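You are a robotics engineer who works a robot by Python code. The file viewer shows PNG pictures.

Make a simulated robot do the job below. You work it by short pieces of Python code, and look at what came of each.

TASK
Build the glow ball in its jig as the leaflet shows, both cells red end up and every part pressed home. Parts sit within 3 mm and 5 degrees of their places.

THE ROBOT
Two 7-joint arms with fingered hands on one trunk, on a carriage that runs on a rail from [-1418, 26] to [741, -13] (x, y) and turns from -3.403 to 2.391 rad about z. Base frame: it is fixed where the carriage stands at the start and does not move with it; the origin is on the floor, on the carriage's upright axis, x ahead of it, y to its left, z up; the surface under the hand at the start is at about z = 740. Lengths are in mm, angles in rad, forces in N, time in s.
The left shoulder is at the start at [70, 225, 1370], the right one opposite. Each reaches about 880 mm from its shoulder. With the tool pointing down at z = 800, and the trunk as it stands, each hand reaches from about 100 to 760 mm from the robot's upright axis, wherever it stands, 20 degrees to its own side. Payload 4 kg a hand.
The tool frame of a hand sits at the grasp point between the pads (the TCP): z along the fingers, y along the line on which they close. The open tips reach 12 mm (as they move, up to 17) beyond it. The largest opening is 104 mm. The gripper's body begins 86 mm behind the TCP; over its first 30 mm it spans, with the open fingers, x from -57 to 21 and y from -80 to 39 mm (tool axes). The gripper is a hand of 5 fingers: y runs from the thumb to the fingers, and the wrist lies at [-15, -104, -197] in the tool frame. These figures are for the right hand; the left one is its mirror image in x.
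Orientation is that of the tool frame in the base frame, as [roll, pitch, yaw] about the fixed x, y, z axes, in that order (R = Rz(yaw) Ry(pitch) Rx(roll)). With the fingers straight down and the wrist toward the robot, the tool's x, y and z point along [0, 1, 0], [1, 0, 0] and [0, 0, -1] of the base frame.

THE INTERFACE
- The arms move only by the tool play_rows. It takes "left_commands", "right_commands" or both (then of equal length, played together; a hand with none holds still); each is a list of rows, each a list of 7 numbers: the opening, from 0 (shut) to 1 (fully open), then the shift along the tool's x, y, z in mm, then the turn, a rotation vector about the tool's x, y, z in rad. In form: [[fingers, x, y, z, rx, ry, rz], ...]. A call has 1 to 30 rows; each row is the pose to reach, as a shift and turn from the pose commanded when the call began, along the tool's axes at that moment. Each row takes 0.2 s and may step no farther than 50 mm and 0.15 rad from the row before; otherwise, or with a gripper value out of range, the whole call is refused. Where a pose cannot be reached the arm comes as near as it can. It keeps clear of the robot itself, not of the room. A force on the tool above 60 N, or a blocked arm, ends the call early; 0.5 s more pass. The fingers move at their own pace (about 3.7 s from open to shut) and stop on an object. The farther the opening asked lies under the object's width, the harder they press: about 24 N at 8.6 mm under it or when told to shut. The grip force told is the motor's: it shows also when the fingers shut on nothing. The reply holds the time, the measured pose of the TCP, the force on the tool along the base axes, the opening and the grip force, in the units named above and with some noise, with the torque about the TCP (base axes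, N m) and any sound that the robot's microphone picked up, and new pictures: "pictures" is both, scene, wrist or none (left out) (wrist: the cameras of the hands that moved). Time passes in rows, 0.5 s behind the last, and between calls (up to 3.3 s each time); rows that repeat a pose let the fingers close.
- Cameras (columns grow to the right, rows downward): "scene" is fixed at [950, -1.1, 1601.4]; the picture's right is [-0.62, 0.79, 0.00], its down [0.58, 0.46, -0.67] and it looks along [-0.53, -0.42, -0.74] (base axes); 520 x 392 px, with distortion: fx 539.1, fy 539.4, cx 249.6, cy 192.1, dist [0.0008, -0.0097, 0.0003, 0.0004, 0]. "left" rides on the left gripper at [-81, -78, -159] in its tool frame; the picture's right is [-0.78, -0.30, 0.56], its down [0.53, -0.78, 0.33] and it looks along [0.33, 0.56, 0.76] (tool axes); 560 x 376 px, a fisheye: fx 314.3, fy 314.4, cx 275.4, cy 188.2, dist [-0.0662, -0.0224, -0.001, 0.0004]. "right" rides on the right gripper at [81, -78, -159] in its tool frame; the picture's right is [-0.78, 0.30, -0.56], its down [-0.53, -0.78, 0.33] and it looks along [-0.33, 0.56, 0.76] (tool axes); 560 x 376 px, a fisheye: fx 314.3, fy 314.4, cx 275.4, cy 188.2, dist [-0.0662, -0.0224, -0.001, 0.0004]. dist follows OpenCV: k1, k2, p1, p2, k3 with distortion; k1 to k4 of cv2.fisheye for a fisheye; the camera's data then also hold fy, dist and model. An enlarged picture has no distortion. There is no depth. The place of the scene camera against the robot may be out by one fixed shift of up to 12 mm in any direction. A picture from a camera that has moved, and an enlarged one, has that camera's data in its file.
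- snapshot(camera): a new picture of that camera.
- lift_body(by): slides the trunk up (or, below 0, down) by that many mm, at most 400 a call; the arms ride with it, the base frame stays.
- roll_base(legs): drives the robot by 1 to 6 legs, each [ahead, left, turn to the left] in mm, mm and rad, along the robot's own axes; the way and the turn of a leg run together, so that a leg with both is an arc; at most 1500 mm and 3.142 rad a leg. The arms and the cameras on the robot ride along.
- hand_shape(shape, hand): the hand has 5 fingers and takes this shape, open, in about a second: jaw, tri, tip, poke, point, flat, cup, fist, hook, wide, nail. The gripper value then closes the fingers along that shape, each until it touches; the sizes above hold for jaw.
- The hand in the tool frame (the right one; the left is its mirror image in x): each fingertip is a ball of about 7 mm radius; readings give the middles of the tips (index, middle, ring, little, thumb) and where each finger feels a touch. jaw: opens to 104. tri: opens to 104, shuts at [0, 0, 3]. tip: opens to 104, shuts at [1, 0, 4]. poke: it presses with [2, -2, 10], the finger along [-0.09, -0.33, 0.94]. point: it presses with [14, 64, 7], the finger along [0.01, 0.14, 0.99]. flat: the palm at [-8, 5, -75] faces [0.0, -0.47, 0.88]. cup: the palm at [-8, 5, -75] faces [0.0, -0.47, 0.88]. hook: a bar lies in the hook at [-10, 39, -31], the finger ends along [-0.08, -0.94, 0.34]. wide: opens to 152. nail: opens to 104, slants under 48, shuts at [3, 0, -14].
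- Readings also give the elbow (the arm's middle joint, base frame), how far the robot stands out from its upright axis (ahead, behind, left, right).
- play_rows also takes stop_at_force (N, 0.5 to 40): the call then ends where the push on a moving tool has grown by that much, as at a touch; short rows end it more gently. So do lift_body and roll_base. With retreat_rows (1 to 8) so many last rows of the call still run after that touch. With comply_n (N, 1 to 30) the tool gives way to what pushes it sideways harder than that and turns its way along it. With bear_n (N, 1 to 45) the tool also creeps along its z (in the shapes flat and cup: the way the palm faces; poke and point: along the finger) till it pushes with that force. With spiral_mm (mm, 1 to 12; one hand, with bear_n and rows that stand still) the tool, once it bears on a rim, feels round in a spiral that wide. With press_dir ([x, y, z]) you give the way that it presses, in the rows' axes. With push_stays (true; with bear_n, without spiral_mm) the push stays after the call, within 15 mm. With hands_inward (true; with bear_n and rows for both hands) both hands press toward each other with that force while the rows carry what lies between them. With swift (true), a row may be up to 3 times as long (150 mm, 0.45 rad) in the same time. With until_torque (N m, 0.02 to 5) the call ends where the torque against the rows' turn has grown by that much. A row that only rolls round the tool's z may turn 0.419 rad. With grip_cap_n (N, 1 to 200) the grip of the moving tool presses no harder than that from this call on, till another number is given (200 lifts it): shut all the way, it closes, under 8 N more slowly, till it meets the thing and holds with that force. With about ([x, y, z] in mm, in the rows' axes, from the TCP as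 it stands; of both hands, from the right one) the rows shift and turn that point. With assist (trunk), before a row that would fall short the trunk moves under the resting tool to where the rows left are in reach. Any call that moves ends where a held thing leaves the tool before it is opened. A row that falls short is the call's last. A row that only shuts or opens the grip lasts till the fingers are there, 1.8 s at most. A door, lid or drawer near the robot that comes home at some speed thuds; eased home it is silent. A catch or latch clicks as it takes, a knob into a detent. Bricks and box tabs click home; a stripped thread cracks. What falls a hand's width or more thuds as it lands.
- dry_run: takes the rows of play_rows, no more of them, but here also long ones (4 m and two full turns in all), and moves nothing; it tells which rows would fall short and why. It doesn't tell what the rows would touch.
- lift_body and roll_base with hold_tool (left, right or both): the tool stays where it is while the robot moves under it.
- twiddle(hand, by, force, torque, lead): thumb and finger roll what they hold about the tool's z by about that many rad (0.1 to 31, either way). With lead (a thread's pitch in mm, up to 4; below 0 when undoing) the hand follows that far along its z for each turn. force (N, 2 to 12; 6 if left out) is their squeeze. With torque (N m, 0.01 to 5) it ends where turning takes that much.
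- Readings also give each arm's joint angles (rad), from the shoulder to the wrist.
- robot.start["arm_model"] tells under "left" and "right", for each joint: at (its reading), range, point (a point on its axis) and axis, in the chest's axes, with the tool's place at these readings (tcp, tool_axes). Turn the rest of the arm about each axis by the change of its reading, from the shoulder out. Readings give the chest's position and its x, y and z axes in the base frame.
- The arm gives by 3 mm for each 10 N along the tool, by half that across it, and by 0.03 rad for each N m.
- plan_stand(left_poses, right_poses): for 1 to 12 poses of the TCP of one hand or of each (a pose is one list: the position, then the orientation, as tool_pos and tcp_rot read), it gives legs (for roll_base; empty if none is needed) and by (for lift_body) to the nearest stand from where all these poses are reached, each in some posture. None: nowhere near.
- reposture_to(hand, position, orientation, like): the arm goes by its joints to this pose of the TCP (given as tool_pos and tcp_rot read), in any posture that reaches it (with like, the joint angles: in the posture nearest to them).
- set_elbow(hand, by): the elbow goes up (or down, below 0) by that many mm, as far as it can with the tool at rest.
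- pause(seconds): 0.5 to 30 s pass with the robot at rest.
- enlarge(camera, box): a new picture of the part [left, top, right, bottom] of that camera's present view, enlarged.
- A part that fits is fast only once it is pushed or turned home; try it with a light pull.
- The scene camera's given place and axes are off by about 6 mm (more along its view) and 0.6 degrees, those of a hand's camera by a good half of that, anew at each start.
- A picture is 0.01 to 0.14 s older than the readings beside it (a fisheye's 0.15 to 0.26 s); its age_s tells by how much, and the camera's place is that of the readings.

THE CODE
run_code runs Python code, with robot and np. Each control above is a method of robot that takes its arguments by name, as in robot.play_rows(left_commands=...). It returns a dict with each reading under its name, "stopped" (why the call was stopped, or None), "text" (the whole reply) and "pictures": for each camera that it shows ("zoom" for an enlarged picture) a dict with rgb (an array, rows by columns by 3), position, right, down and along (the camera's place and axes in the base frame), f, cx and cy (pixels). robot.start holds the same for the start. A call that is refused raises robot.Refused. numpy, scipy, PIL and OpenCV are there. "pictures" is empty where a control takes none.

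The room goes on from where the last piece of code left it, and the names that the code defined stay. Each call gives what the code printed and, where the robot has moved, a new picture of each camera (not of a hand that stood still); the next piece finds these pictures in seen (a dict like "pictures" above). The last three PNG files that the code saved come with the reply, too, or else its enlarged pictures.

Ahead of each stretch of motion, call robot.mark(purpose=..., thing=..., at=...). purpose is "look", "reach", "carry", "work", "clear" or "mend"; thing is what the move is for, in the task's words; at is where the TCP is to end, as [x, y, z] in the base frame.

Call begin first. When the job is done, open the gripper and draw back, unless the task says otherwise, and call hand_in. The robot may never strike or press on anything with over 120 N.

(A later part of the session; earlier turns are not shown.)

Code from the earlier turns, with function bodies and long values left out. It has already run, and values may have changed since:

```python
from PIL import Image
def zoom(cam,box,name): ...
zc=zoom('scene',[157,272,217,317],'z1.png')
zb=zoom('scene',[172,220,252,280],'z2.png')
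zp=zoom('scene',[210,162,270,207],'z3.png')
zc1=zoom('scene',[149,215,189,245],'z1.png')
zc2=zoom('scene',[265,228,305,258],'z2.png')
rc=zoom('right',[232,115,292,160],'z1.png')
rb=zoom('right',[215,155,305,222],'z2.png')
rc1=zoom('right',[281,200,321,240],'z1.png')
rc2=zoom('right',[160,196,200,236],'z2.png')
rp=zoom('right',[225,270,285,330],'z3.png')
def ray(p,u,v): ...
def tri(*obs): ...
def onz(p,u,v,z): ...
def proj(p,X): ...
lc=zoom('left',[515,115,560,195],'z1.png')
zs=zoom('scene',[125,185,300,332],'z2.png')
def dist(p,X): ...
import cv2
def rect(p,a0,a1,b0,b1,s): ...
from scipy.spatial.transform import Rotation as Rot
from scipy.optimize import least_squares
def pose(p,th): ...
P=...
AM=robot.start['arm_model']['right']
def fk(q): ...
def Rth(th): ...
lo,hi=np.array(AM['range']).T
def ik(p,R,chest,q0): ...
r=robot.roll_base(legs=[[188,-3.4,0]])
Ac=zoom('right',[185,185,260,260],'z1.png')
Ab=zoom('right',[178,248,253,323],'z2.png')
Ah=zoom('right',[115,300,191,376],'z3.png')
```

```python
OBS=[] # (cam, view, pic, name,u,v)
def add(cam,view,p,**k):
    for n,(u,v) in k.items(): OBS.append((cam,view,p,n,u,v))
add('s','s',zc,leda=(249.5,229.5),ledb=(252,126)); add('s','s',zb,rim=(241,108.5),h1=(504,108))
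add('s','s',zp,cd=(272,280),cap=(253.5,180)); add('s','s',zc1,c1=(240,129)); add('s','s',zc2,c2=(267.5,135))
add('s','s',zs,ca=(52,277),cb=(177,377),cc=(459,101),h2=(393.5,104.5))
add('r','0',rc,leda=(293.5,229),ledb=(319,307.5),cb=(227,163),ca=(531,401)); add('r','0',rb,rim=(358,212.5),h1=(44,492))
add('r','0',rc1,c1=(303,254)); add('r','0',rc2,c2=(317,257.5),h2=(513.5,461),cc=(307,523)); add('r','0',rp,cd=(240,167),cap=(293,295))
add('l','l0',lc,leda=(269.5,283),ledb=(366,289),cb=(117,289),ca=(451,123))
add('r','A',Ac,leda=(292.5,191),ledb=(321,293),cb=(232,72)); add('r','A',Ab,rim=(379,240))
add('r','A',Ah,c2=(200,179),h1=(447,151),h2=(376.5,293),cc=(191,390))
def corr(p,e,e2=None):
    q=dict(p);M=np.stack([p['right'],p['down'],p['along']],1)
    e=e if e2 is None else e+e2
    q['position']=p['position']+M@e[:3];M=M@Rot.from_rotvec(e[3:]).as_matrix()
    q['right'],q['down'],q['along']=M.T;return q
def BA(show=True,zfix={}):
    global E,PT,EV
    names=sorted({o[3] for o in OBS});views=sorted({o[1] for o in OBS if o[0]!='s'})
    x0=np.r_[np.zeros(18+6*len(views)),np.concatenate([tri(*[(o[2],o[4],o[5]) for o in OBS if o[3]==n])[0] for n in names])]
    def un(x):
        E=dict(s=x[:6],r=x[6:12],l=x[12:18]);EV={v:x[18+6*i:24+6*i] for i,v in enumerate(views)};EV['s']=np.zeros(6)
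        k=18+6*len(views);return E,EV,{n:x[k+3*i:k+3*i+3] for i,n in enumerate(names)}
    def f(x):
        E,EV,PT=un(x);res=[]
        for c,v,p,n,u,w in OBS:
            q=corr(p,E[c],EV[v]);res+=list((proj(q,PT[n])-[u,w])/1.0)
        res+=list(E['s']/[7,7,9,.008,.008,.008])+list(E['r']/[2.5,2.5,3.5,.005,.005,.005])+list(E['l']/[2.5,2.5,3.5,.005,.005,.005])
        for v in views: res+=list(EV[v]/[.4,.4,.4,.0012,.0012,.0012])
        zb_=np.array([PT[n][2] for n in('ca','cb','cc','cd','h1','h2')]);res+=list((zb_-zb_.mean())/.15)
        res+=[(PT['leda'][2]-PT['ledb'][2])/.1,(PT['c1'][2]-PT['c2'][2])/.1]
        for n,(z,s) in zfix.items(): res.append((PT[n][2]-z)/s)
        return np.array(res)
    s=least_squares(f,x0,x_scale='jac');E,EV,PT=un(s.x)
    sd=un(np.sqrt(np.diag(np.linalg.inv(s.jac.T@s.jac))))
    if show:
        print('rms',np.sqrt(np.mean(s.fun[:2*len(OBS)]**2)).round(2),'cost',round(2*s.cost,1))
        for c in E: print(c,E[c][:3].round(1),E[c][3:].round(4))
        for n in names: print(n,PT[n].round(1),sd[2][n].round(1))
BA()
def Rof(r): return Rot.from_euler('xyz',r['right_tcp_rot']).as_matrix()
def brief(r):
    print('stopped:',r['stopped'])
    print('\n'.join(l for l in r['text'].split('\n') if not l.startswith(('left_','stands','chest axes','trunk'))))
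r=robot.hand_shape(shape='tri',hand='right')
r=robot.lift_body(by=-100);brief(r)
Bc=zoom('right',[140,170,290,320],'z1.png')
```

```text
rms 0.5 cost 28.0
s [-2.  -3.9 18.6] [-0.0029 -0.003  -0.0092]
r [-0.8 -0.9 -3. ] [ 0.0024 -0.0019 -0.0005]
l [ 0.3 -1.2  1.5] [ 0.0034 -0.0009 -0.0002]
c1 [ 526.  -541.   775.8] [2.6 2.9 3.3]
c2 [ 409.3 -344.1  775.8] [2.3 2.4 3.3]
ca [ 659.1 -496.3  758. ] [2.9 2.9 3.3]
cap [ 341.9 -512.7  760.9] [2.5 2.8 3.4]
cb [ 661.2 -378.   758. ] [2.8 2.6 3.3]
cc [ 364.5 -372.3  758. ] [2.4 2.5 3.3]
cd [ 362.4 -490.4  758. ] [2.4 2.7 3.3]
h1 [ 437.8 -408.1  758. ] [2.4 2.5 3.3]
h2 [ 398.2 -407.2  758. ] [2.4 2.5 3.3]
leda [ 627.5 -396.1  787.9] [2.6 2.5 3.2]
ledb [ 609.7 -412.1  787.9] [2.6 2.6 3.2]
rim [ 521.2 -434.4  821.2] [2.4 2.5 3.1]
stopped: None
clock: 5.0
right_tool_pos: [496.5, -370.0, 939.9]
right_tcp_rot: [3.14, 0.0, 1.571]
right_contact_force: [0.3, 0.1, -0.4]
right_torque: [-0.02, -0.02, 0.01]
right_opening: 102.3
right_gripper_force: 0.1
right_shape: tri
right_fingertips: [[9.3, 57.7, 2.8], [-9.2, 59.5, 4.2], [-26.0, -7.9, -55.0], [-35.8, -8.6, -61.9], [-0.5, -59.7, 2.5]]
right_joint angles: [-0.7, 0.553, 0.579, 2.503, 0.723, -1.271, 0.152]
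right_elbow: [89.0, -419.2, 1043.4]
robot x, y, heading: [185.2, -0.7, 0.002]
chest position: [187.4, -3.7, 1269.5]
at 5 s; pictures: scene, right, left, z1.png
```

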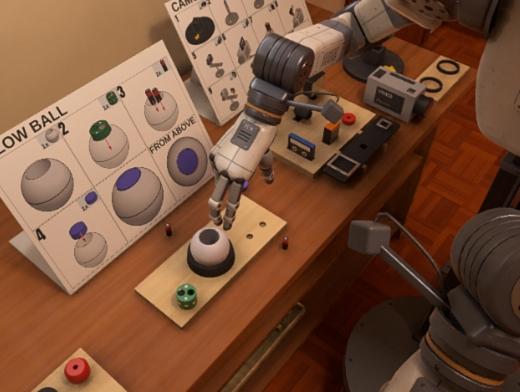

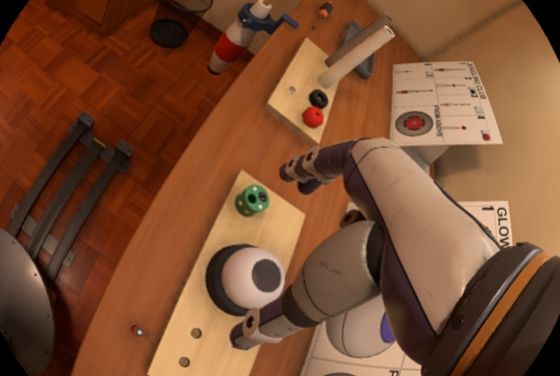

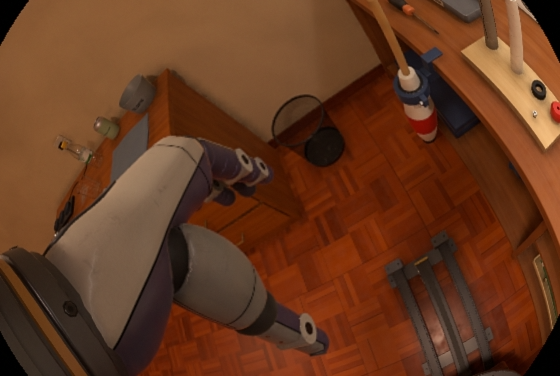

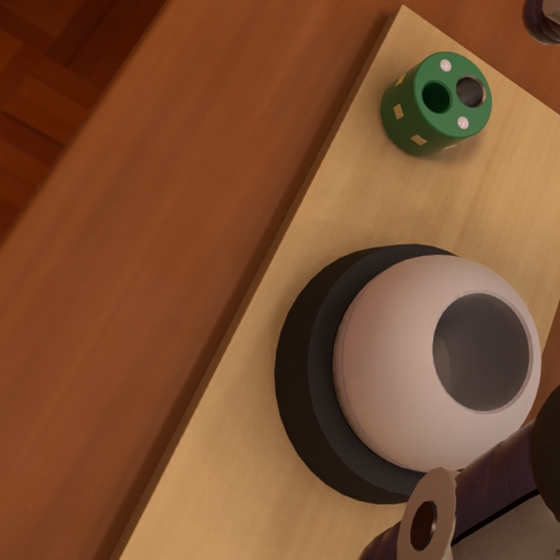

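```python
Bc=zoom('right',[213,160,288,235],'z1.png')
Bh=zoom('right',[125,300,205,376],'z2.png')
last=r
def rows_to(p,R,g,n=None,via=None,g0=None,vmax=35,wmax=0.135,frm=None):
    p0=np.array(last['right_tool_pos']) if frm is None else frm[0];R0=Rof(last) if frm is None else frm[1]
    p=np.array(p,float); rv=np.zeros(3) if R is None else Rot.from_matrix(R0.T@R).as_rotvec()
    C=[p0]+([np.array(v,float) for v in via] if via is not None else [])+[p]
    def bez(s):
        Q=list(C)
        while len(Q)>1: Q=[(1-s)*a+s*b for a,b in zip(Q[:-1],Q[1:])]
        return Q[0]
    def mk(n):
        v=np.minimum(1,np.minimum(np.arange(1,n+1),np.arange(n,0,-1))/3.0);S=np.cumsum(v)/v.sum()
        return np.array([np.r_[g if g0 is None else g0+(g-g0)*s,R0.T@(bez(s)-p0),rv*s] for s in S])
    k=n or 1
    while True:
        A=mk(k);D=np.diff(np.vstack([np.zeros(7),A]),axis=0)
        if np.linalg.norm(D[:,1:4],axis=1).max()<=vmax and np.linalg.norm(D[:,4:],axis=1).max()<=wmax: return A.tolist()
        k+=1
def play(rows,**k):
    global last
    last=robot.play_rows(right_commands=rows,**k);brief(last);return last
rows=rows_to([618.6,-404.1,830],Rth(75),0.55)
print(len(rows),robot.dry_run(right_commands=rows)['text'])
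```

```text
12 every row is in reach
right fingertips at the last pose, as now bent (base frame): [[625.0, -345.0, 825.0], [643.0, -349.0, 824.0], [641.0, -417.0, 883.0], [652.0, -421.0, 890.0], [603.0, -461.0, 826.0]]
at 5 s; pictures: scene, z1.png, z2.png
```

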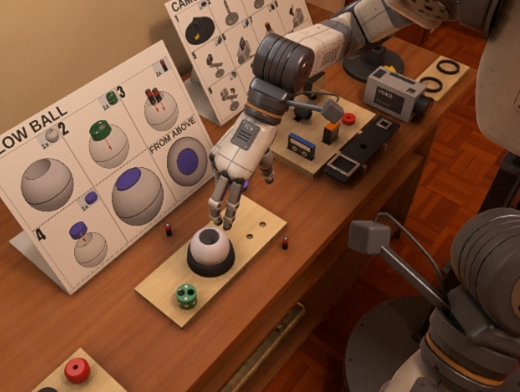

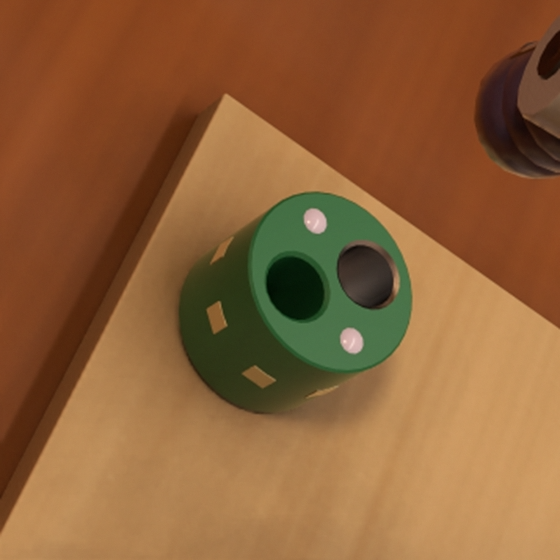

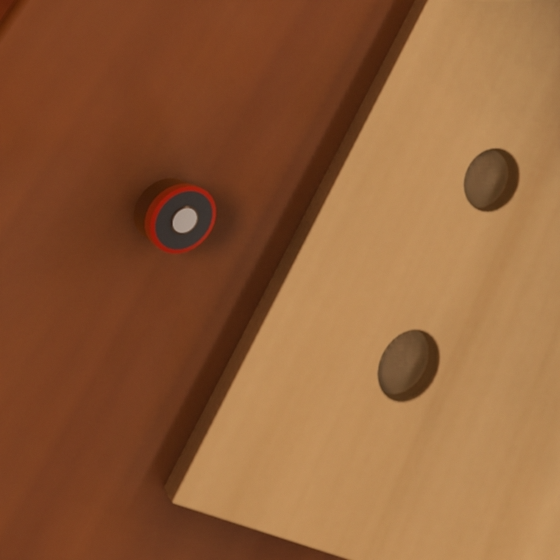

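```python
add('r','B',Bc,leda=(315,220.5),ledb=(351.5,340.5),cb=(224,94)); add('r','B',Bh,c2=(184.5,220),h1=(491,179.5),h2=(408,365.5),cc=(173,502))
r=play(rows_to([618.6,-404.1,825],Rth(75),0.55,via=[[610,-402,890]]))
Cc=zoom('right',[200,190,300,290],'z1.png')
```

```text
stopped: None
clock: 7.8
right_tool_pos: [619.1, -402.5, 822.8]
right_tcp_rot: [3.138, -0.001, 2.882]
right_contact_force: [0.1, 0.7, 0.2]
right_torque: [0.02, 0.06, 0.01]
right_opening: 56.8
right_gripper_force: 0.1
right_shape: tri
right_fingertips: [[9.6, 35.7, 3.8], [-8.0, 36.6, 3.8], [-24.8, -7.5, -55.0], [-36.7, -7.7, -62.0], [0.1, -35.9, 3.4]]
right_joint angles: [0.054, 0.911, -0.122, 1.491, 1.559, -1.337, -1.407]
right_elbow: [290.4, -497.7, 1059.3]
right joints allow a turn about the tool's z of: [5.585, -2.094]
robot x, y, heading: [185.2, -0.7, 0.002]
chest position: [187.8, -3.9, 1269.4]
at 8 s; pictures: scene, right, z1.png
```

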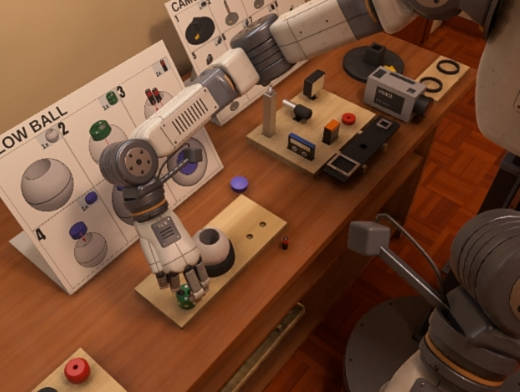

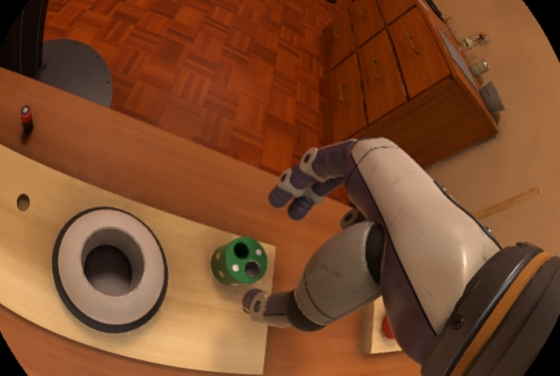

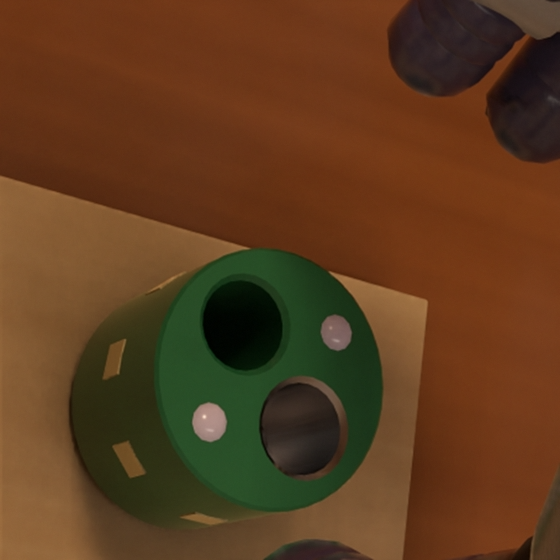

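```python
Cb=zoom('right',[65,215,160,310],'z1.png')
Ch=zoom('right',[0,95,60,220],'z2.png')
Cd=zoom('right',[230,316,290,376],'z3.png')
for z in (Cb,Ch,Cd): print({a:b for a,b in z.items() if a!='rgb'})
```

```text
{'position': array([ 520.6, -456.8,  981.7]), 'right': array([0.8273, 0.0849, 0.5553]), 'down': array([ 0.3158, -0.8878, -0.3348]), 'along': array([ 0.4646,  0.4524, -0.7613]), 'f': 1048.9, 'cx': 969.0, 'cy': -48.1, 'age_s': 0.219}
{'position': array([ 520.6, -456.8,  981.7]), 'right': array([0.8273, 0.0849, 0.5553]), 'down': array([ 0.3158, -0.8878, -0.3348]), 'along': array([ 0.4646,  0.4524, -0.7613]), 'f': 815.6, 'cx': 1265.7, 'cy': 426.4, 'age_s': 0.219}
{'position': array([ 520.6, -456.8,  981.7]), 'right': array([0.8273, 0.0849, 0.5553]), 'down': array([ 0.3158, -0.8878, -0.3348]), 'along': array([ 0.4646,  0.4524, -0.7613]), 'f': 2014.6, 'cx': 398.3, 'cy': -879.7, 'age_s': 0.219}
at 8 s; pictures: z1.png, z2.png, z3.png
```

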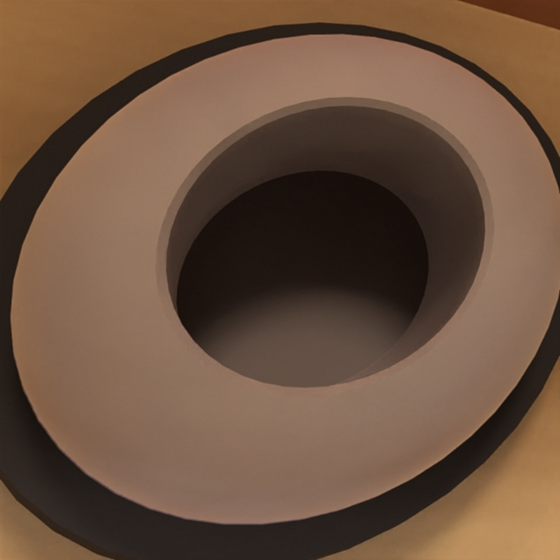

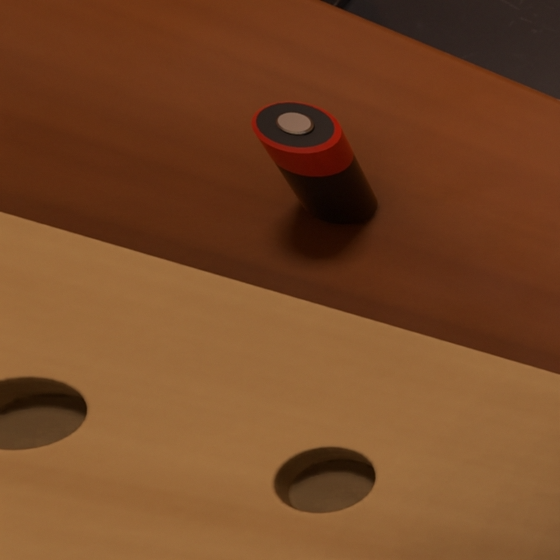

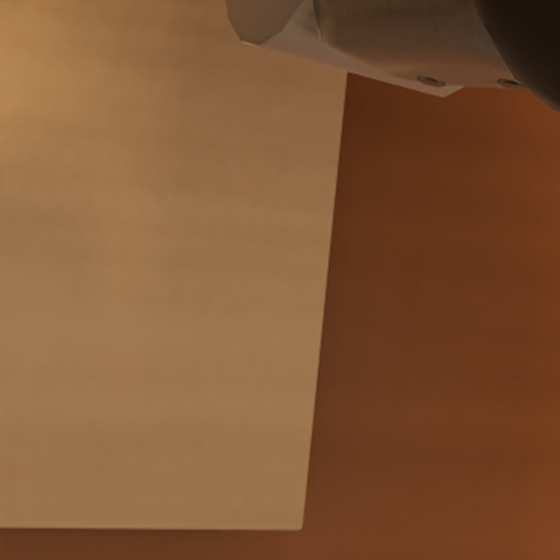

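```python
add('r','C',Cc,leda=(336,332),ledb=(209.5,421.5),cb=(428,300)); add('r','C',Cd,ca=(302,529)); add('r','C',Ch,c2=(294.5,123),h1=(326,479.5))
def circ(p,uv,z):
    X=np.array([onz(p,u,v,z)[:2] for u,v in uv]);s=np.linalg.lstsq(np.c_[2*X,np.ones(len(X))],(X**2).sum(1),rcond=None)[0]
    r=np.sqrt(s[2]+s[0]**2+s[1]**2);return np.r_[s[:2],z].round(2),round(r,2),np.abs(np.linalg.norm(X-s[:2],axis=1)-r).max().round(2)
c,rr,e=circ(Cb,[(345,97),(157,262),(493,222),(200,162),(270,111),(450,130),(178,323)],820);print(c,rr,e)
add('r','C',Cb,rim=tuple(proj(Cb,c)))
BA()
def ring(c,r,n=72): 
    t=np.linspace(0,2*np.pi,n);return np.asarray(c,float)+np.c_[r*np.cos(t),r*np.sin(t),0*t]
def overlay(p,sets,name,s=2):
    im=cv2.resize(p['rgb'],None,fx=s,fy=s,interpolation=cv2.INTER_CUBIC)
    cols=[(0,255,255),(255,255,0),(255,0,255),(0,255,0),(255,255,255)]
    for i,S in enumerate(sets):
        for u,v in np.atleast_2d(proj(p,S)): cv2.circle(im,(int(round((u+.5)*s-.5)),int(round((v+.5)*s-.5))),1,cols[i%5],-1)
    Image.fromarray(im).save(name)
def sph(p,c,r,n=40):
    d=np.asarray(c)-p['position'];d/=np.linalg.norm(d);a=np.cross(d,[0,0,1.]);a/=np.linalg.norm(a);b=np.cross(d,a);t=np.linspace(0,2*np.pi,n)
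    return c+r*(np.outer(np.cos(t),a)+np.outer(np.sin(t),b))
def tips(r): return np.array(r['right_tool_pos'])+np.array(r['right_fingertips'])@Rof(r).T
Cf=corr(zoom('right',[185,165,345,325],'t.png'),E['r'])
core=(PT['leda']+PT['ledb'])/2;print(core)
T=tips(last)
overlay(Cf,[ring(core-[0,0,.5],18),ring(np.r_[core[:2],PT['cb'][2]],18),np.vstack([sph(Cf,T[i],7) for i in(0,1,4)])],'z1.png')
overlay(corr(Cb,E['r'],EV['C']),[ring(PT['rim'],19.5),ring(PT['rim']-[0,0,44],18.3)],'z2.png')
```

```text
[ 527.88 -434.8   820.  ] 18.54 0.22
rms 0.63 cost 84.2
s [-0.4  1.6 11.8] [-0.0025 -0.0048 -0.0114]
r [-1.8 -1.8 -2.6] [ 0.0028 -0.0045 -0.    ]
l [-1.9 -0.6  2.9] [ 0.0023 -0.0048 -0.0003]
c1 [ 528.8 -541.1  769. ] [0.9 1.  2.6]
c2 [ 410.3 -342.5  769. ] [0.6 0.7 2.6]
ca [ 663.2 -495.4  751. ] [0.9 0.9 2.6]
cap [ 342.6 -513.2  753.9] [0.9 1.1 2.7]
cb [ 665.1 -375.7  751.1] [0.8 0.7 2.6]
cc [ 365.  -371.   751.1] [0.7 0.8 2.6]
cd [ 363.3 -490.5  751.1] [0.9 1.  2.6]
h1 [ 439.4 -407.1  751. ] [0.7 0.7 2.6]
h2 [ 399.2 -406.2  751.1] [0.7 0.8 2.6]
leda [ 631.  -394.3  781.4] [0.7 0.7 2.6]
ledb [ 613.1 -410.5  781.4] [0.7 0.7 2.6]
rim [ 524.  -433.3  815.2] [0.7 0.7 2.6]
[ 622.03917555 -402.41066569  781.38775318]
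at 8 s; pictures: t.png, z1.png, z2.png
```

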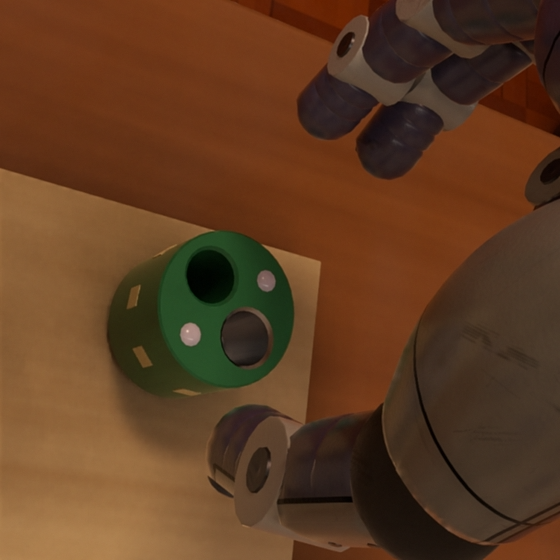

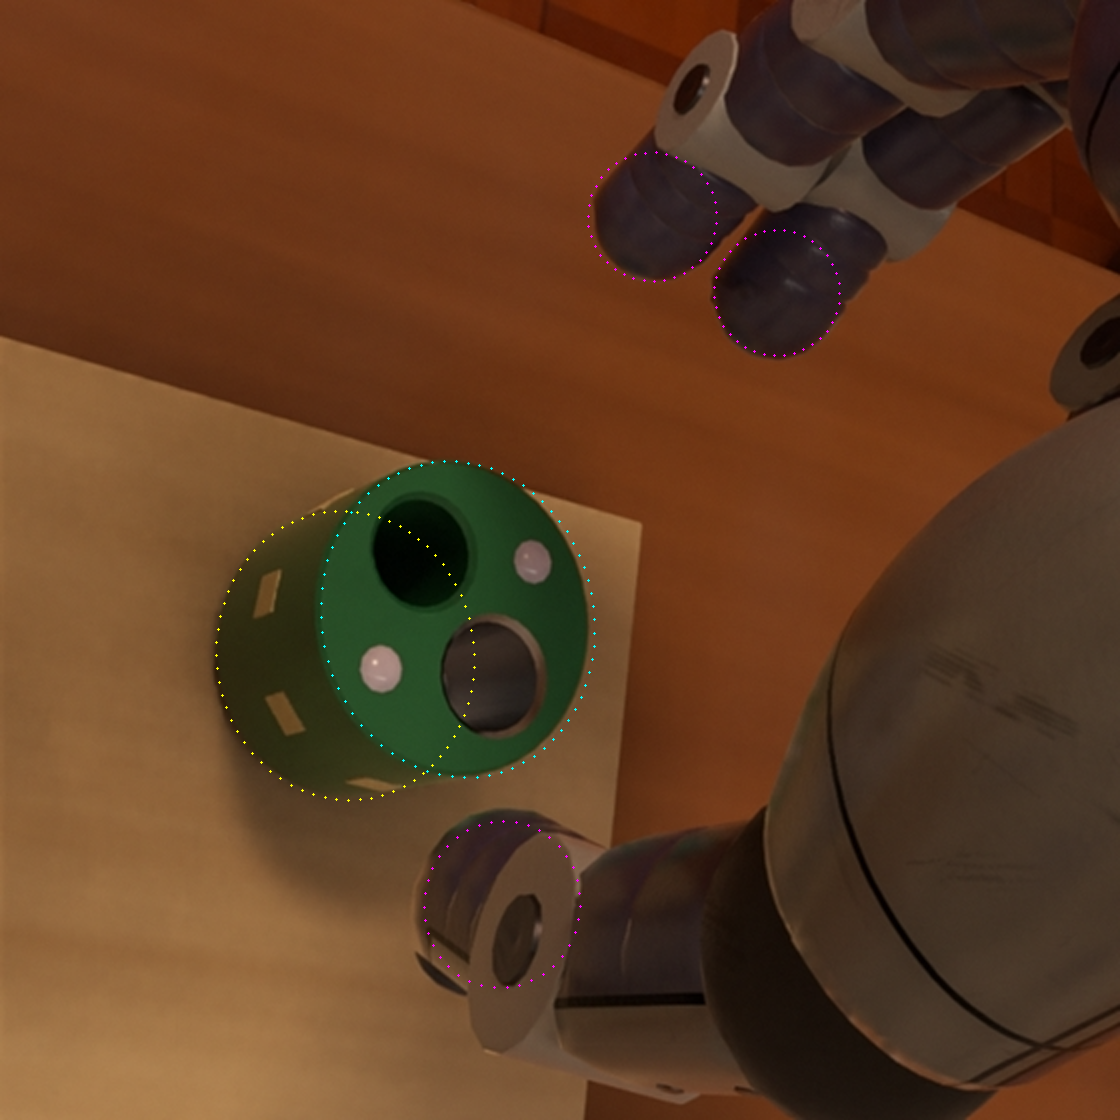

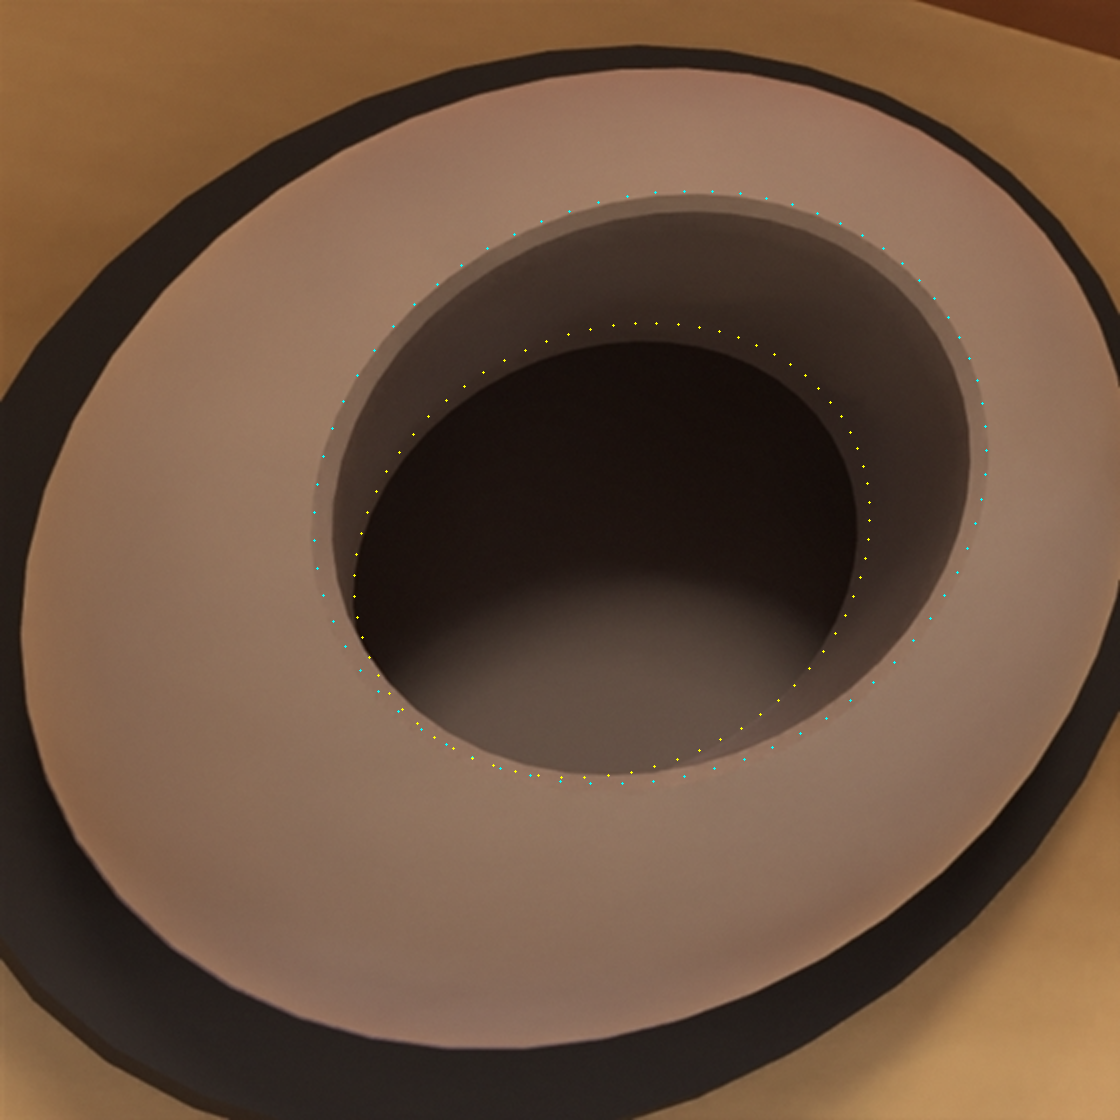

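```python
Rg=Rth(75)
pg=np.r_[core[:2],776.0]-1.4*Rg[:,1]-0.5*Rg[:,0];print(pg)
robot.mark(purpose='reach',thing='green core',at=pg.tolist())
r=play(rows_to(pg,Rg,0.48,vmax=14))
err=pg-np.array(r['right_tool_pos']);print('err',err)
if r['stopped'] is None and np.linalg.norm(err)<3:
    d=Rof(r).T@err
    r=play([[0.0,*d,0,0,0]]+[[0.0,*d,0,0,0]]*3,grip_cap_n=18)
Df=corr(zoom('right',[215,170,335,290],'z1.png'),E['r'])
```

```text
[ 622.1597918  -403.89237137  776.        ]
stopped: None
clock: 9.3
right_tool_pos: [621.9, -404.2, 775.9]
right_tcp_rot: [3.14, -0.001, 2.88]
right_contact_force: [-0.8, 0.4, -0.1]
right_torque: [-0.05, 0.01, 0.02]
right_opening: 49.2
right_gripper_force: 0.1
right_shape: tri
right_fingertips: [[9.6, 32.3, 4.2], [-8.2, 32.7, 4.1], [-24.8, -7.5, -55.0], [-35.5, -8.0, -61.6], [0.2, -32.7, 4.0]]
right_joint angles: [0.093, 0.838, -0.173, 1.354, 1.518, -1.3, -1.51]
right_elbow: [298.3, -476.2, 1043.7]
right joints allow a turn about the tool's z of: [5.411, -2.094]
robot x, y, heading: [185.2, -0.7, 0.002]
chest position: [187.7, -3.8, 1269.4]
err [0.2597918  0.30762863 0.1       ]
stopped: None
clock: 11.7
right_tool_pos: [621.9, -404.5, 775.9]
right_tcp_rot: [3.14, -0.001, 2.88]
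right_contact_force: [0.5, -0.8, 0.0]
right_mean force: [-0.02, -0.13, 0.42]
right_torque: [-0.04, 0.03, 0.01]
right_opening: 27.6
right_gripper_force: 13.8
right_shape: tri
right_fingertips: [[8.7, 18.8, 4.3], [-8.8, 20.6, 3.8], [-24.5, -5.3, -63.9], [-36.4, -6.6, -68.5], [0.3, -24.4, 2.8]]
right_touch: [[6.5, 15.8, 3.9], [-7.4, 15.1, 4.9], -, -, [0.4, -18.9, 3.3]]
right_joint angles: [0.093, 0.838, -0.173, 1.353, 1.518, -1.3, -1.51]
right_elbow: [298.3, -476.2, 1043.7]
right joints allow a turn about the tool's z of: [5.411, -2.094]
robot x, y, heading: [185.2, -0.7, 0.002]
chest position: [187.6, -3.8, 1269.4]
at 12 s; pictures: scene, right, z1.png
```

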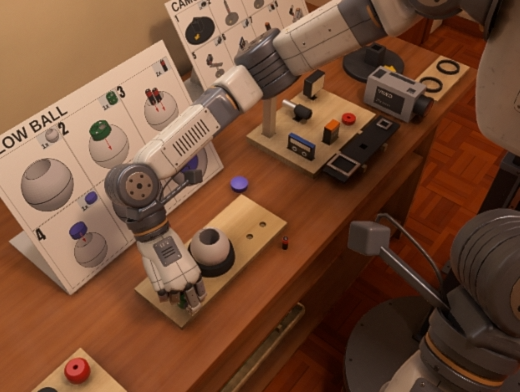

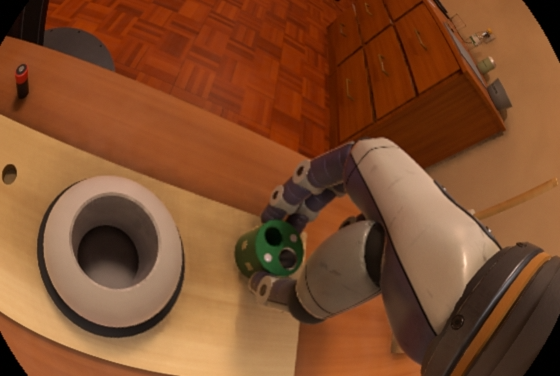

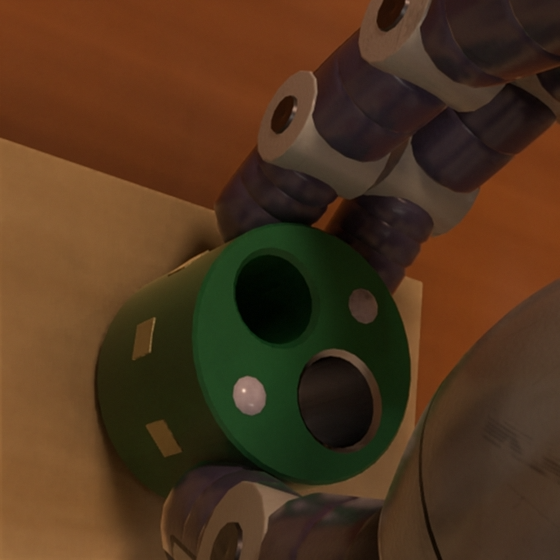

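```python
rD=last
Dr=zoom('right',[215,170,335,290],'t.png');Db=zoom('right',[60,180,170,300],'z2.png');Dh=zoom('right',[0,55,50,195],'z3.png')
a=onz(Df,363,305.5,781.4);b=onz(Df,249,395,781.4);cD=(a+b)/2;print(a,b,cD,np.linalg.norm(a-b),np.degrees(np.arctan2(*(a-b)[1::-1])))
overlay(Df,[ring(cD-[0,0,1],17.9),ring(np.r_[cD[:2],751.1],17.9),PT['cb']],'z1.png')
import os;os.remove('t.png')
```

```text
[ 631.7305924  -396.32211501  781.4       ] [ 614.21474104 -412.95799293  781.4       ] [ 622.97266672 -404.64005397  781.4       ] 24.156934472506084 43.524010019270364
at 12 s; pictures: z2.png, z3.png, z1.png
```

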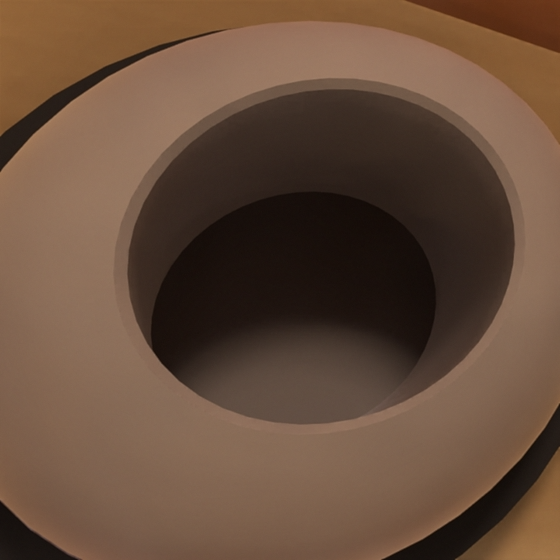

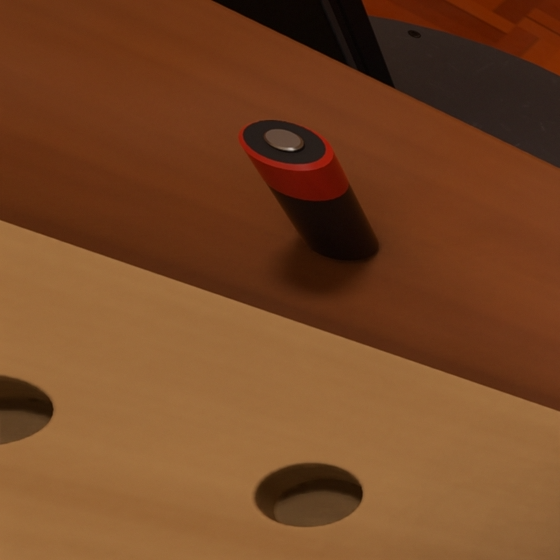

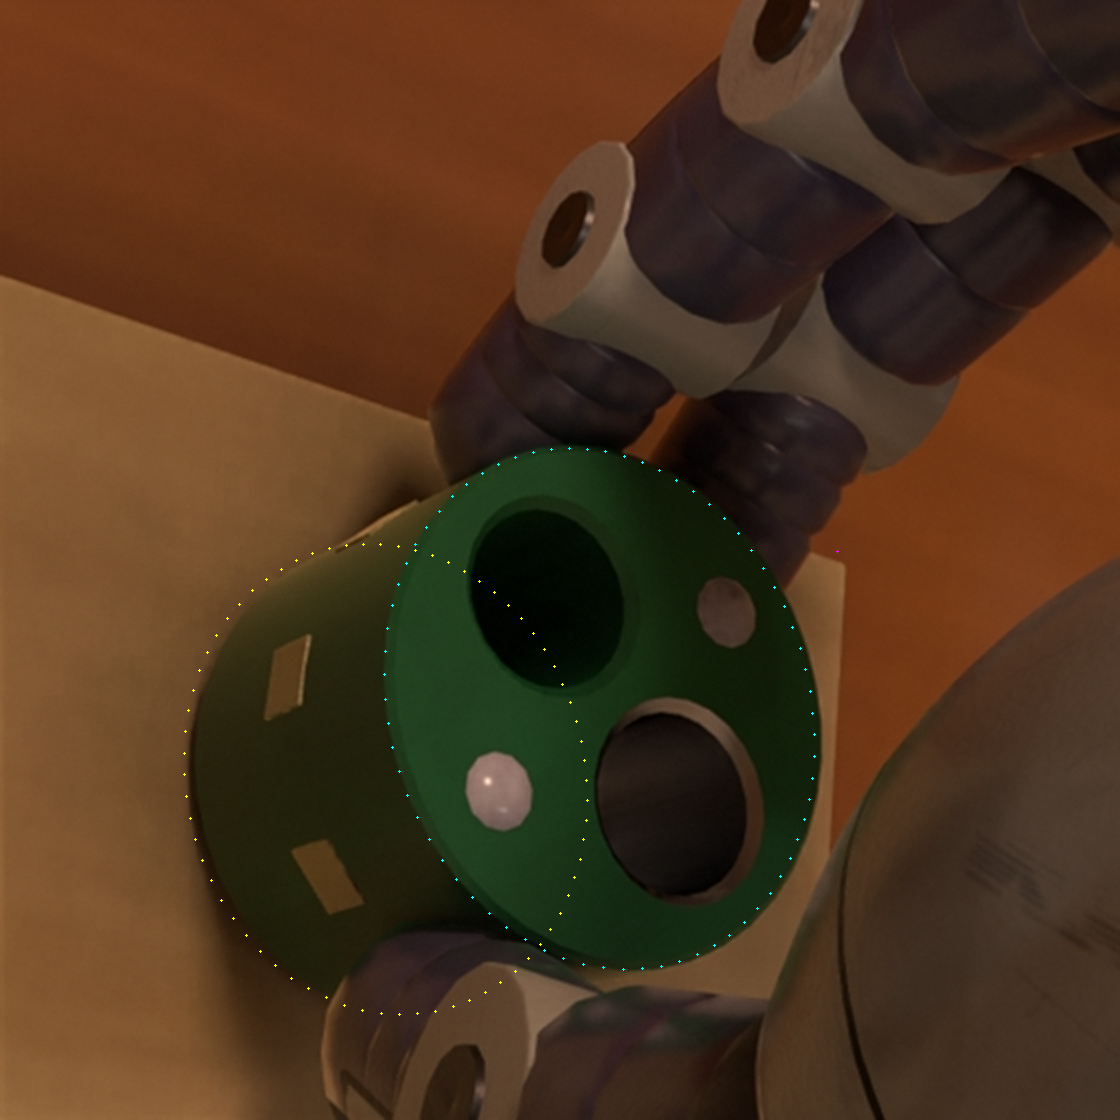

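```python
add('r','D',Dr,cb=(422.5,282)); add('r','D',Dh,c2=(283.5,139.5),h1=(309,494.5))
c,rr,e=circ(Db,[(330,78),(114,272),(525,245),(310,433.5),(155,166),(450,107)],818);print(c,rr,e)
add('r','D',Db,rim=tuple(proj(Db,c)))
BA()
MOUNT=np.array([81.2,-78.2,-159.3])
def toolpos(p,r): return p['position']-Rof(r)@MOUNT
print(toolpos(Dr,rD),rD['right_tool_pos'])
core_t=Rof(rD).T@(np.r_[cD[:2],751.1]-toolpos(Dr,rD));print('core bottom in tool',core_t)
Rf=Rth(-59.4)
ph=PT['rim']+[0,0,7]-Rf@core_t;print(ph)
rows=rows_to(ph,Rf,0.0,via=[[622,-404.5,885],[ph[0]+25,ph[1]+8,875]])
print(len(rows),robot.dry_run(right_commands=rows)['text'])
R0=Rof(last);print(np.array([np.array(last['right_tool_pos'])+R0@np.array(x[1:4]) for x in rows]).round())
```

```text
[ 528.79 -435.08  818.  ] 18.91 0.16
rms 0.63 cost 95.5
s [-0.3  1.7 10.9] [-0.0025 -0.005  -0.0112]
r [-2.2 -2.1 -2.7] [ 0.0031 -0.0034 -0.0008]
l [-2.2 -0.5  3. ] [ 0.0028 -0.0049 -0.0005]
c1 [ 529.1 -541.2  768.9] [0.9 0.9 2.5]
c2 [ 410.6 -342.4  768.9] [0.6 0.6 2.5]
ca [ 663.6 -495.5  750.9] [0.8 0.8 2.5]
cap [ 342.8 -513.3  753.8] [0.9 1.  2.6]
cb [ 665.5 -375.8  751. ] [0.7 0.6 2.5]
cc [ 365.2 -371.   751. ] [0.6 0.7 2.5]
cd [ 363.6 -490.6  751. ] [0.8 0.9 2.5]
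h1 [ 439.6 -407.1  750.9] [0.6 0.7 2.5]
h2 [ 399.5 -406.2  751. ] [0.6 0.7 2.5]
leda [ 631.4 -394.4  781.3] [0.6 0.6 2.5]
ledb [ 613.5 -410.5  781.3] [0.6 0.6 2.5]
rim [ 524.3 -433.4  815. ] [0.6 0.7 2.5]
[ 622.67334268 -403.87415024  775.2436271 ] [621.9, -404.5, 775.9]
core bottom in tool [-0.51136174 -0.70088695 24.14204215]
[ 525.1025797  -433.70434946  846.17672071]
20 every row is in reach
right fingertips at the last pose, as now bent (base frame): [[543.0, -445.0, 843.0], [529.0, -454.0, 843.0], [502.0, -440.0, 911.0], [491.0, -445.0, 917.0], [513.0, -412.0, 843.0]]
[[ 622. -405.  782.]
 [ 621. -405.  793.]
 [ 619. -405.  808.]
 [ 617. -406.  821.]
 [ 613. -407.  832.]
 [ 608. -409.  841.]
 [ 602. -410.  849.]
 [ 596. -412.  855.]
 [ 590. -414.  860.]
 [ 583. -416.  863.]
 [ 576. -418.  865.]
 [ 569. -420.  865.]
 [ 561. -423.  865.]
 [ 554. -425.  864.]
 [ 547. -427.  862.]
 [ 541. -429.  859.]
 [ 535. -431.  855.]
 [ 530. -432.  851.]
 [ 527. -433.  848.]
 [ 525. -434.  846.]]
at 12 s; pictures: scene
```

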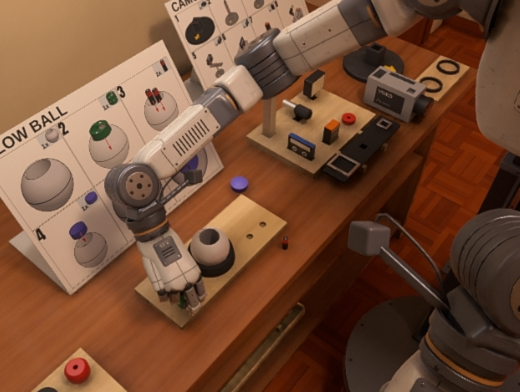

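```python
robot.mark(purpose='carry',thing='green core',at=(ph-[0,0,18]).tolist())
r=play(rows)
Er=zoom('right',[195,170,335,310],'z3.png');Ef=corr(Er,E['r'])
cb_=toolpos(Er,r)+Rof(r)@core_t;print('core bottom',cb_)
overlay(Ef,[ring(cb_+[0,0,29.3],17.9),ring(cb_,17.9),ring(PT['rim'],19.5)],'z1.png')
Es=corr(zoom('scene',[170,195,250,265],'z2.png'),E['s'])
overlay(Es,[ring(cb_+[0,0,29.3],17.9),ring(cb_,17.9),ring(PT['rim'],19.5)],'z2.png')
```

```text
stopped: None
clock: 16.0
right_tool_pos: [526.9, -432.2, 847.3]
right_tcp_rot: [3.139, 0.001, 0.537]
right_contact_force: [-0.4, -0.2, 0.7]
right_torque: [0.0, 0.01, 0.01]
right_opening: 26.3
right_gripper_force: 18.0
right_shape: tri
right_fingertips: [[8.7, 18.8, 4.3], [-8.5, 18.5, 3.1], [-26.0, -4.0, -65.9], [-36.9, -5.7, -71.1], [0.3, -24.4, 2.8]]
right_touch: [[7.1, 15.4, 4.7], [-7.0, 14.7, 3.1], -, -, [0.0, -19.1, 2.9]]
right_joint angles: [-0.372, 0.206, 0.323, 2.231, -0.178, -1.489, 0.84]
right_elbow: [157.0, -300.5, 956.4]
right joints allow a turn about the tool's z of: [1.396, -4.538]
robot x, y, heading: [185.2, -0.7, 0.002]
chest position: [187.6, -3.8, 1269.4]
core bottom [ 526.52098011 -430.79336048  822.14130548]
at 16 s; pictures: scene, right, z3.png, z1.png, z2.png
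```

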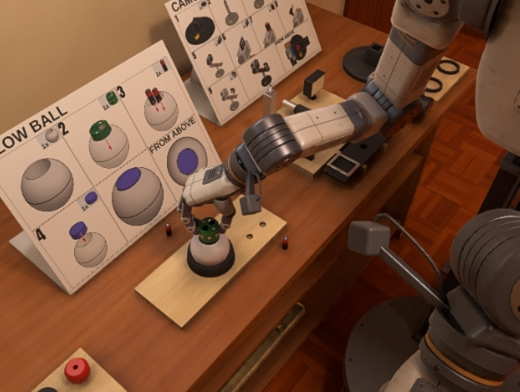

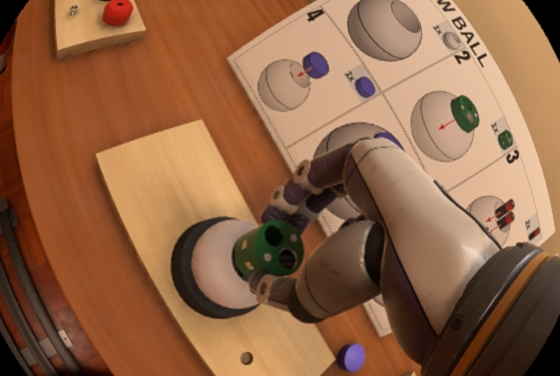

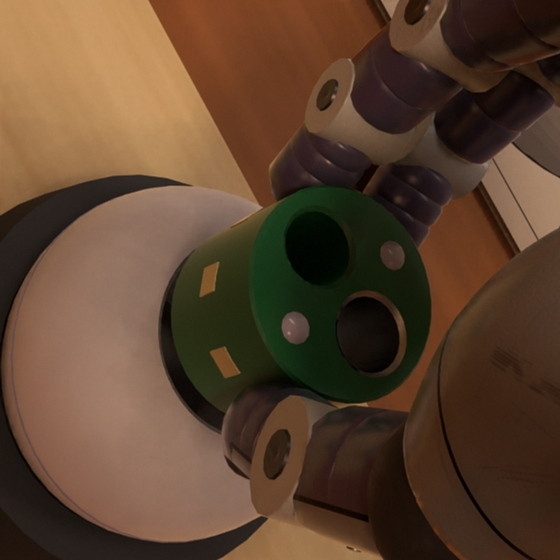

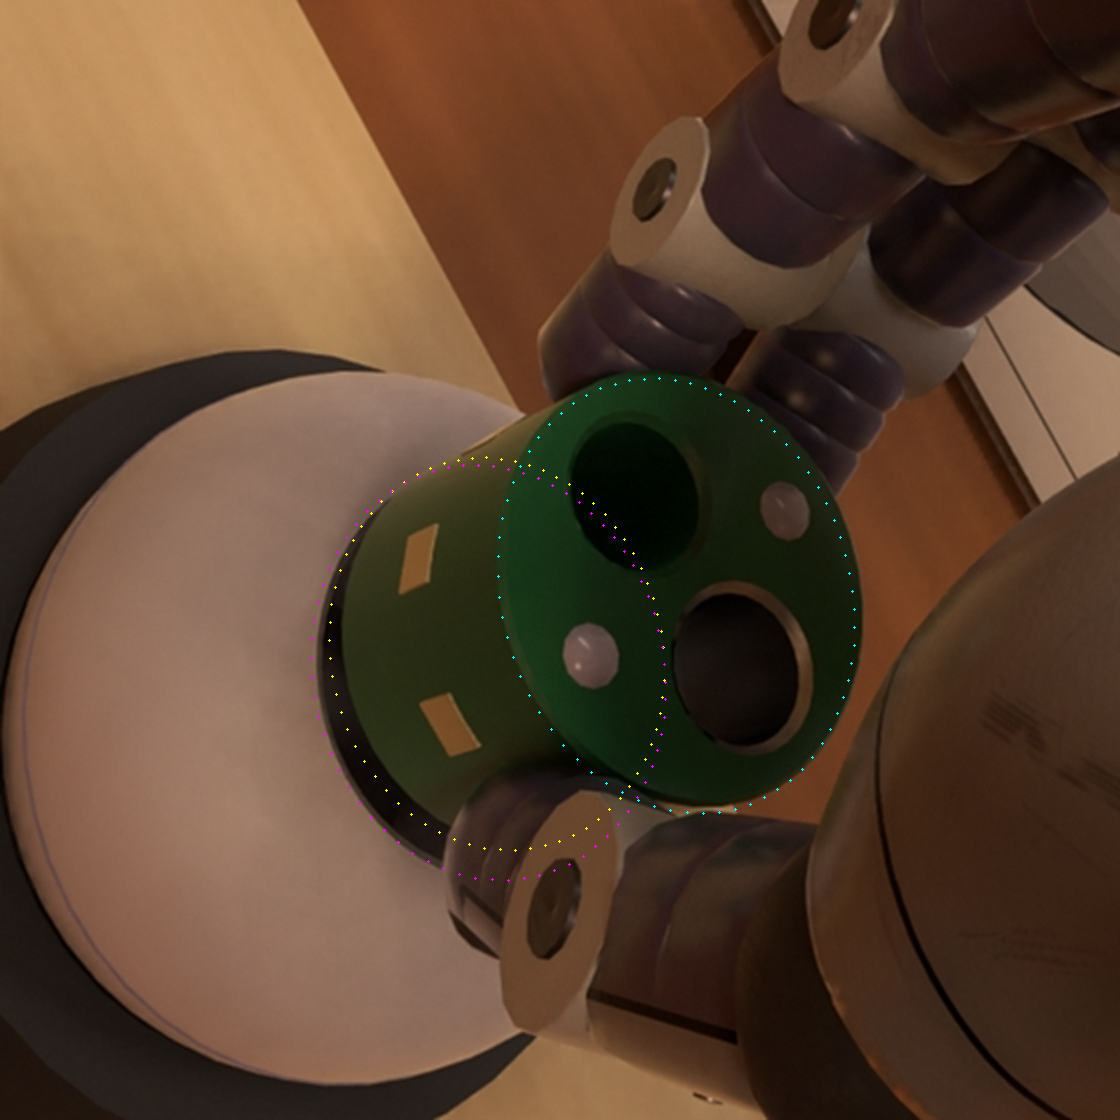

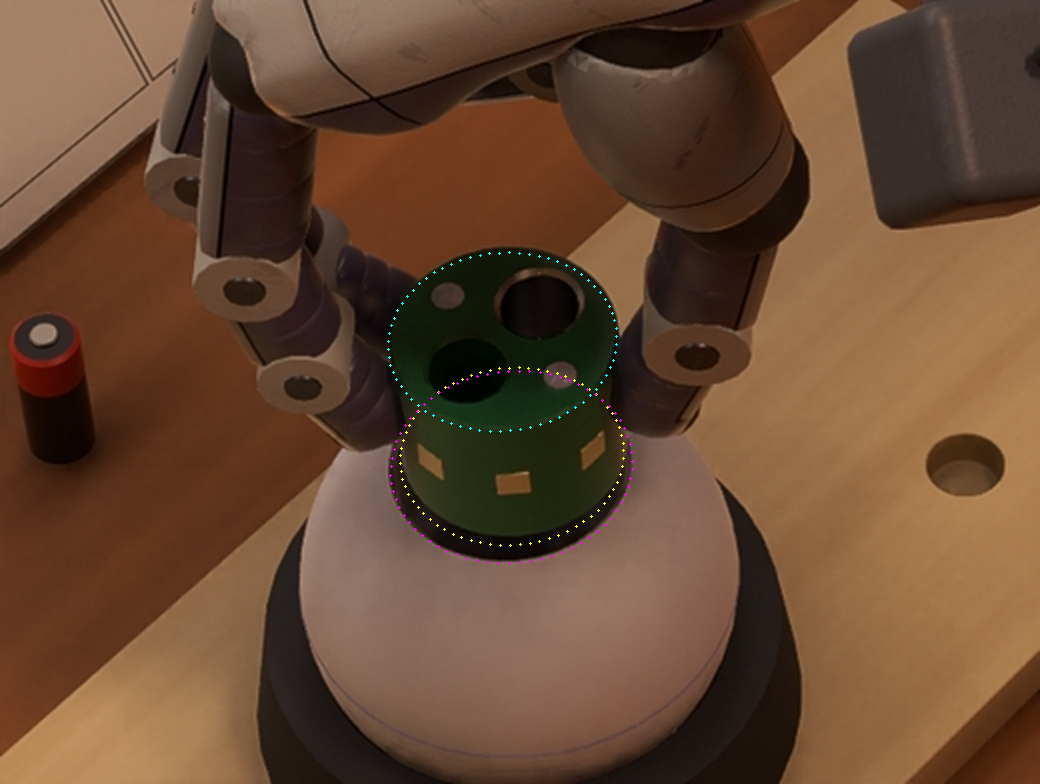

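```python
Ea=zoom('right',[85,80,215,200],'z1.png');Eb=zoom('right',[230,300,375,376],'z2.png');Ecap=zoom('right',[325,335,375,376],'z3.png')
def oncyl(p,u,v,c,r):
    o,d=ray(p,u,v);q=o[:2]-c[:2];a=d[:2]@d[:2];b=q@d[:2];t=(-b-np.sqrt(b*b-a*(q@q-r*r)))/a;return o+t*d
base0=np.r_[cD[:2],751.1]
M=np.array([a,b,oncyl(Df,144,338.5,cD,18.1),oncyl(Df,163.5,438,cD,18.1)])-base0;print(M.round(1))
Rz=Rot.from_euler('z',-134.4,degrees=True).as_matrix()
def f(x):
    X=x[:3]+M@(Rot.from_rotvec(x[3:]).as_matrix()@Rz).T
    return np.r_[(proj(Ef,X)-[(392.5,255),(295.3,327.7),(209.3,279.3),(225,362)]).ravel(),(proj(Es,X)-[(223.3,147.3),(280,187.3),(215,230.5),(256.3,241.3)]).ravel(),(x[2]-822.1)/.7]
s=least_squares(f,np.r_[cb_,0,0,0]);print(s.x.round(3),s.fun.round(1))
print(circ(Ef,[(158,330),(166,385),(190,416),(170,273),(215,432)],815))
```

```text
[[  8.8   8.3  30.3]
 [ -8.8  -8.3  30.3]
 [-18.1  -0.   16.2]
 [-12.9 -12.7  15.7]]
[ 5.28765e+02 -4.43290e+02  8.15289e+02 -2.41000e-01 -1.35000e-01
  3.10000e-02] [  3.5   2.9  -5.2   6.6  10.   -8.7   4.3 -14.4  -8.    0.7  -8.4   8.6
  24.1  13.8  19.8  -8.3  -9.7]
(array([ 524.04, -432.95,  815.  ]), np.float64(19.3), np.float64(0.54))
at 16 s; pictures: z1.png, z2.png, z3.png
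```

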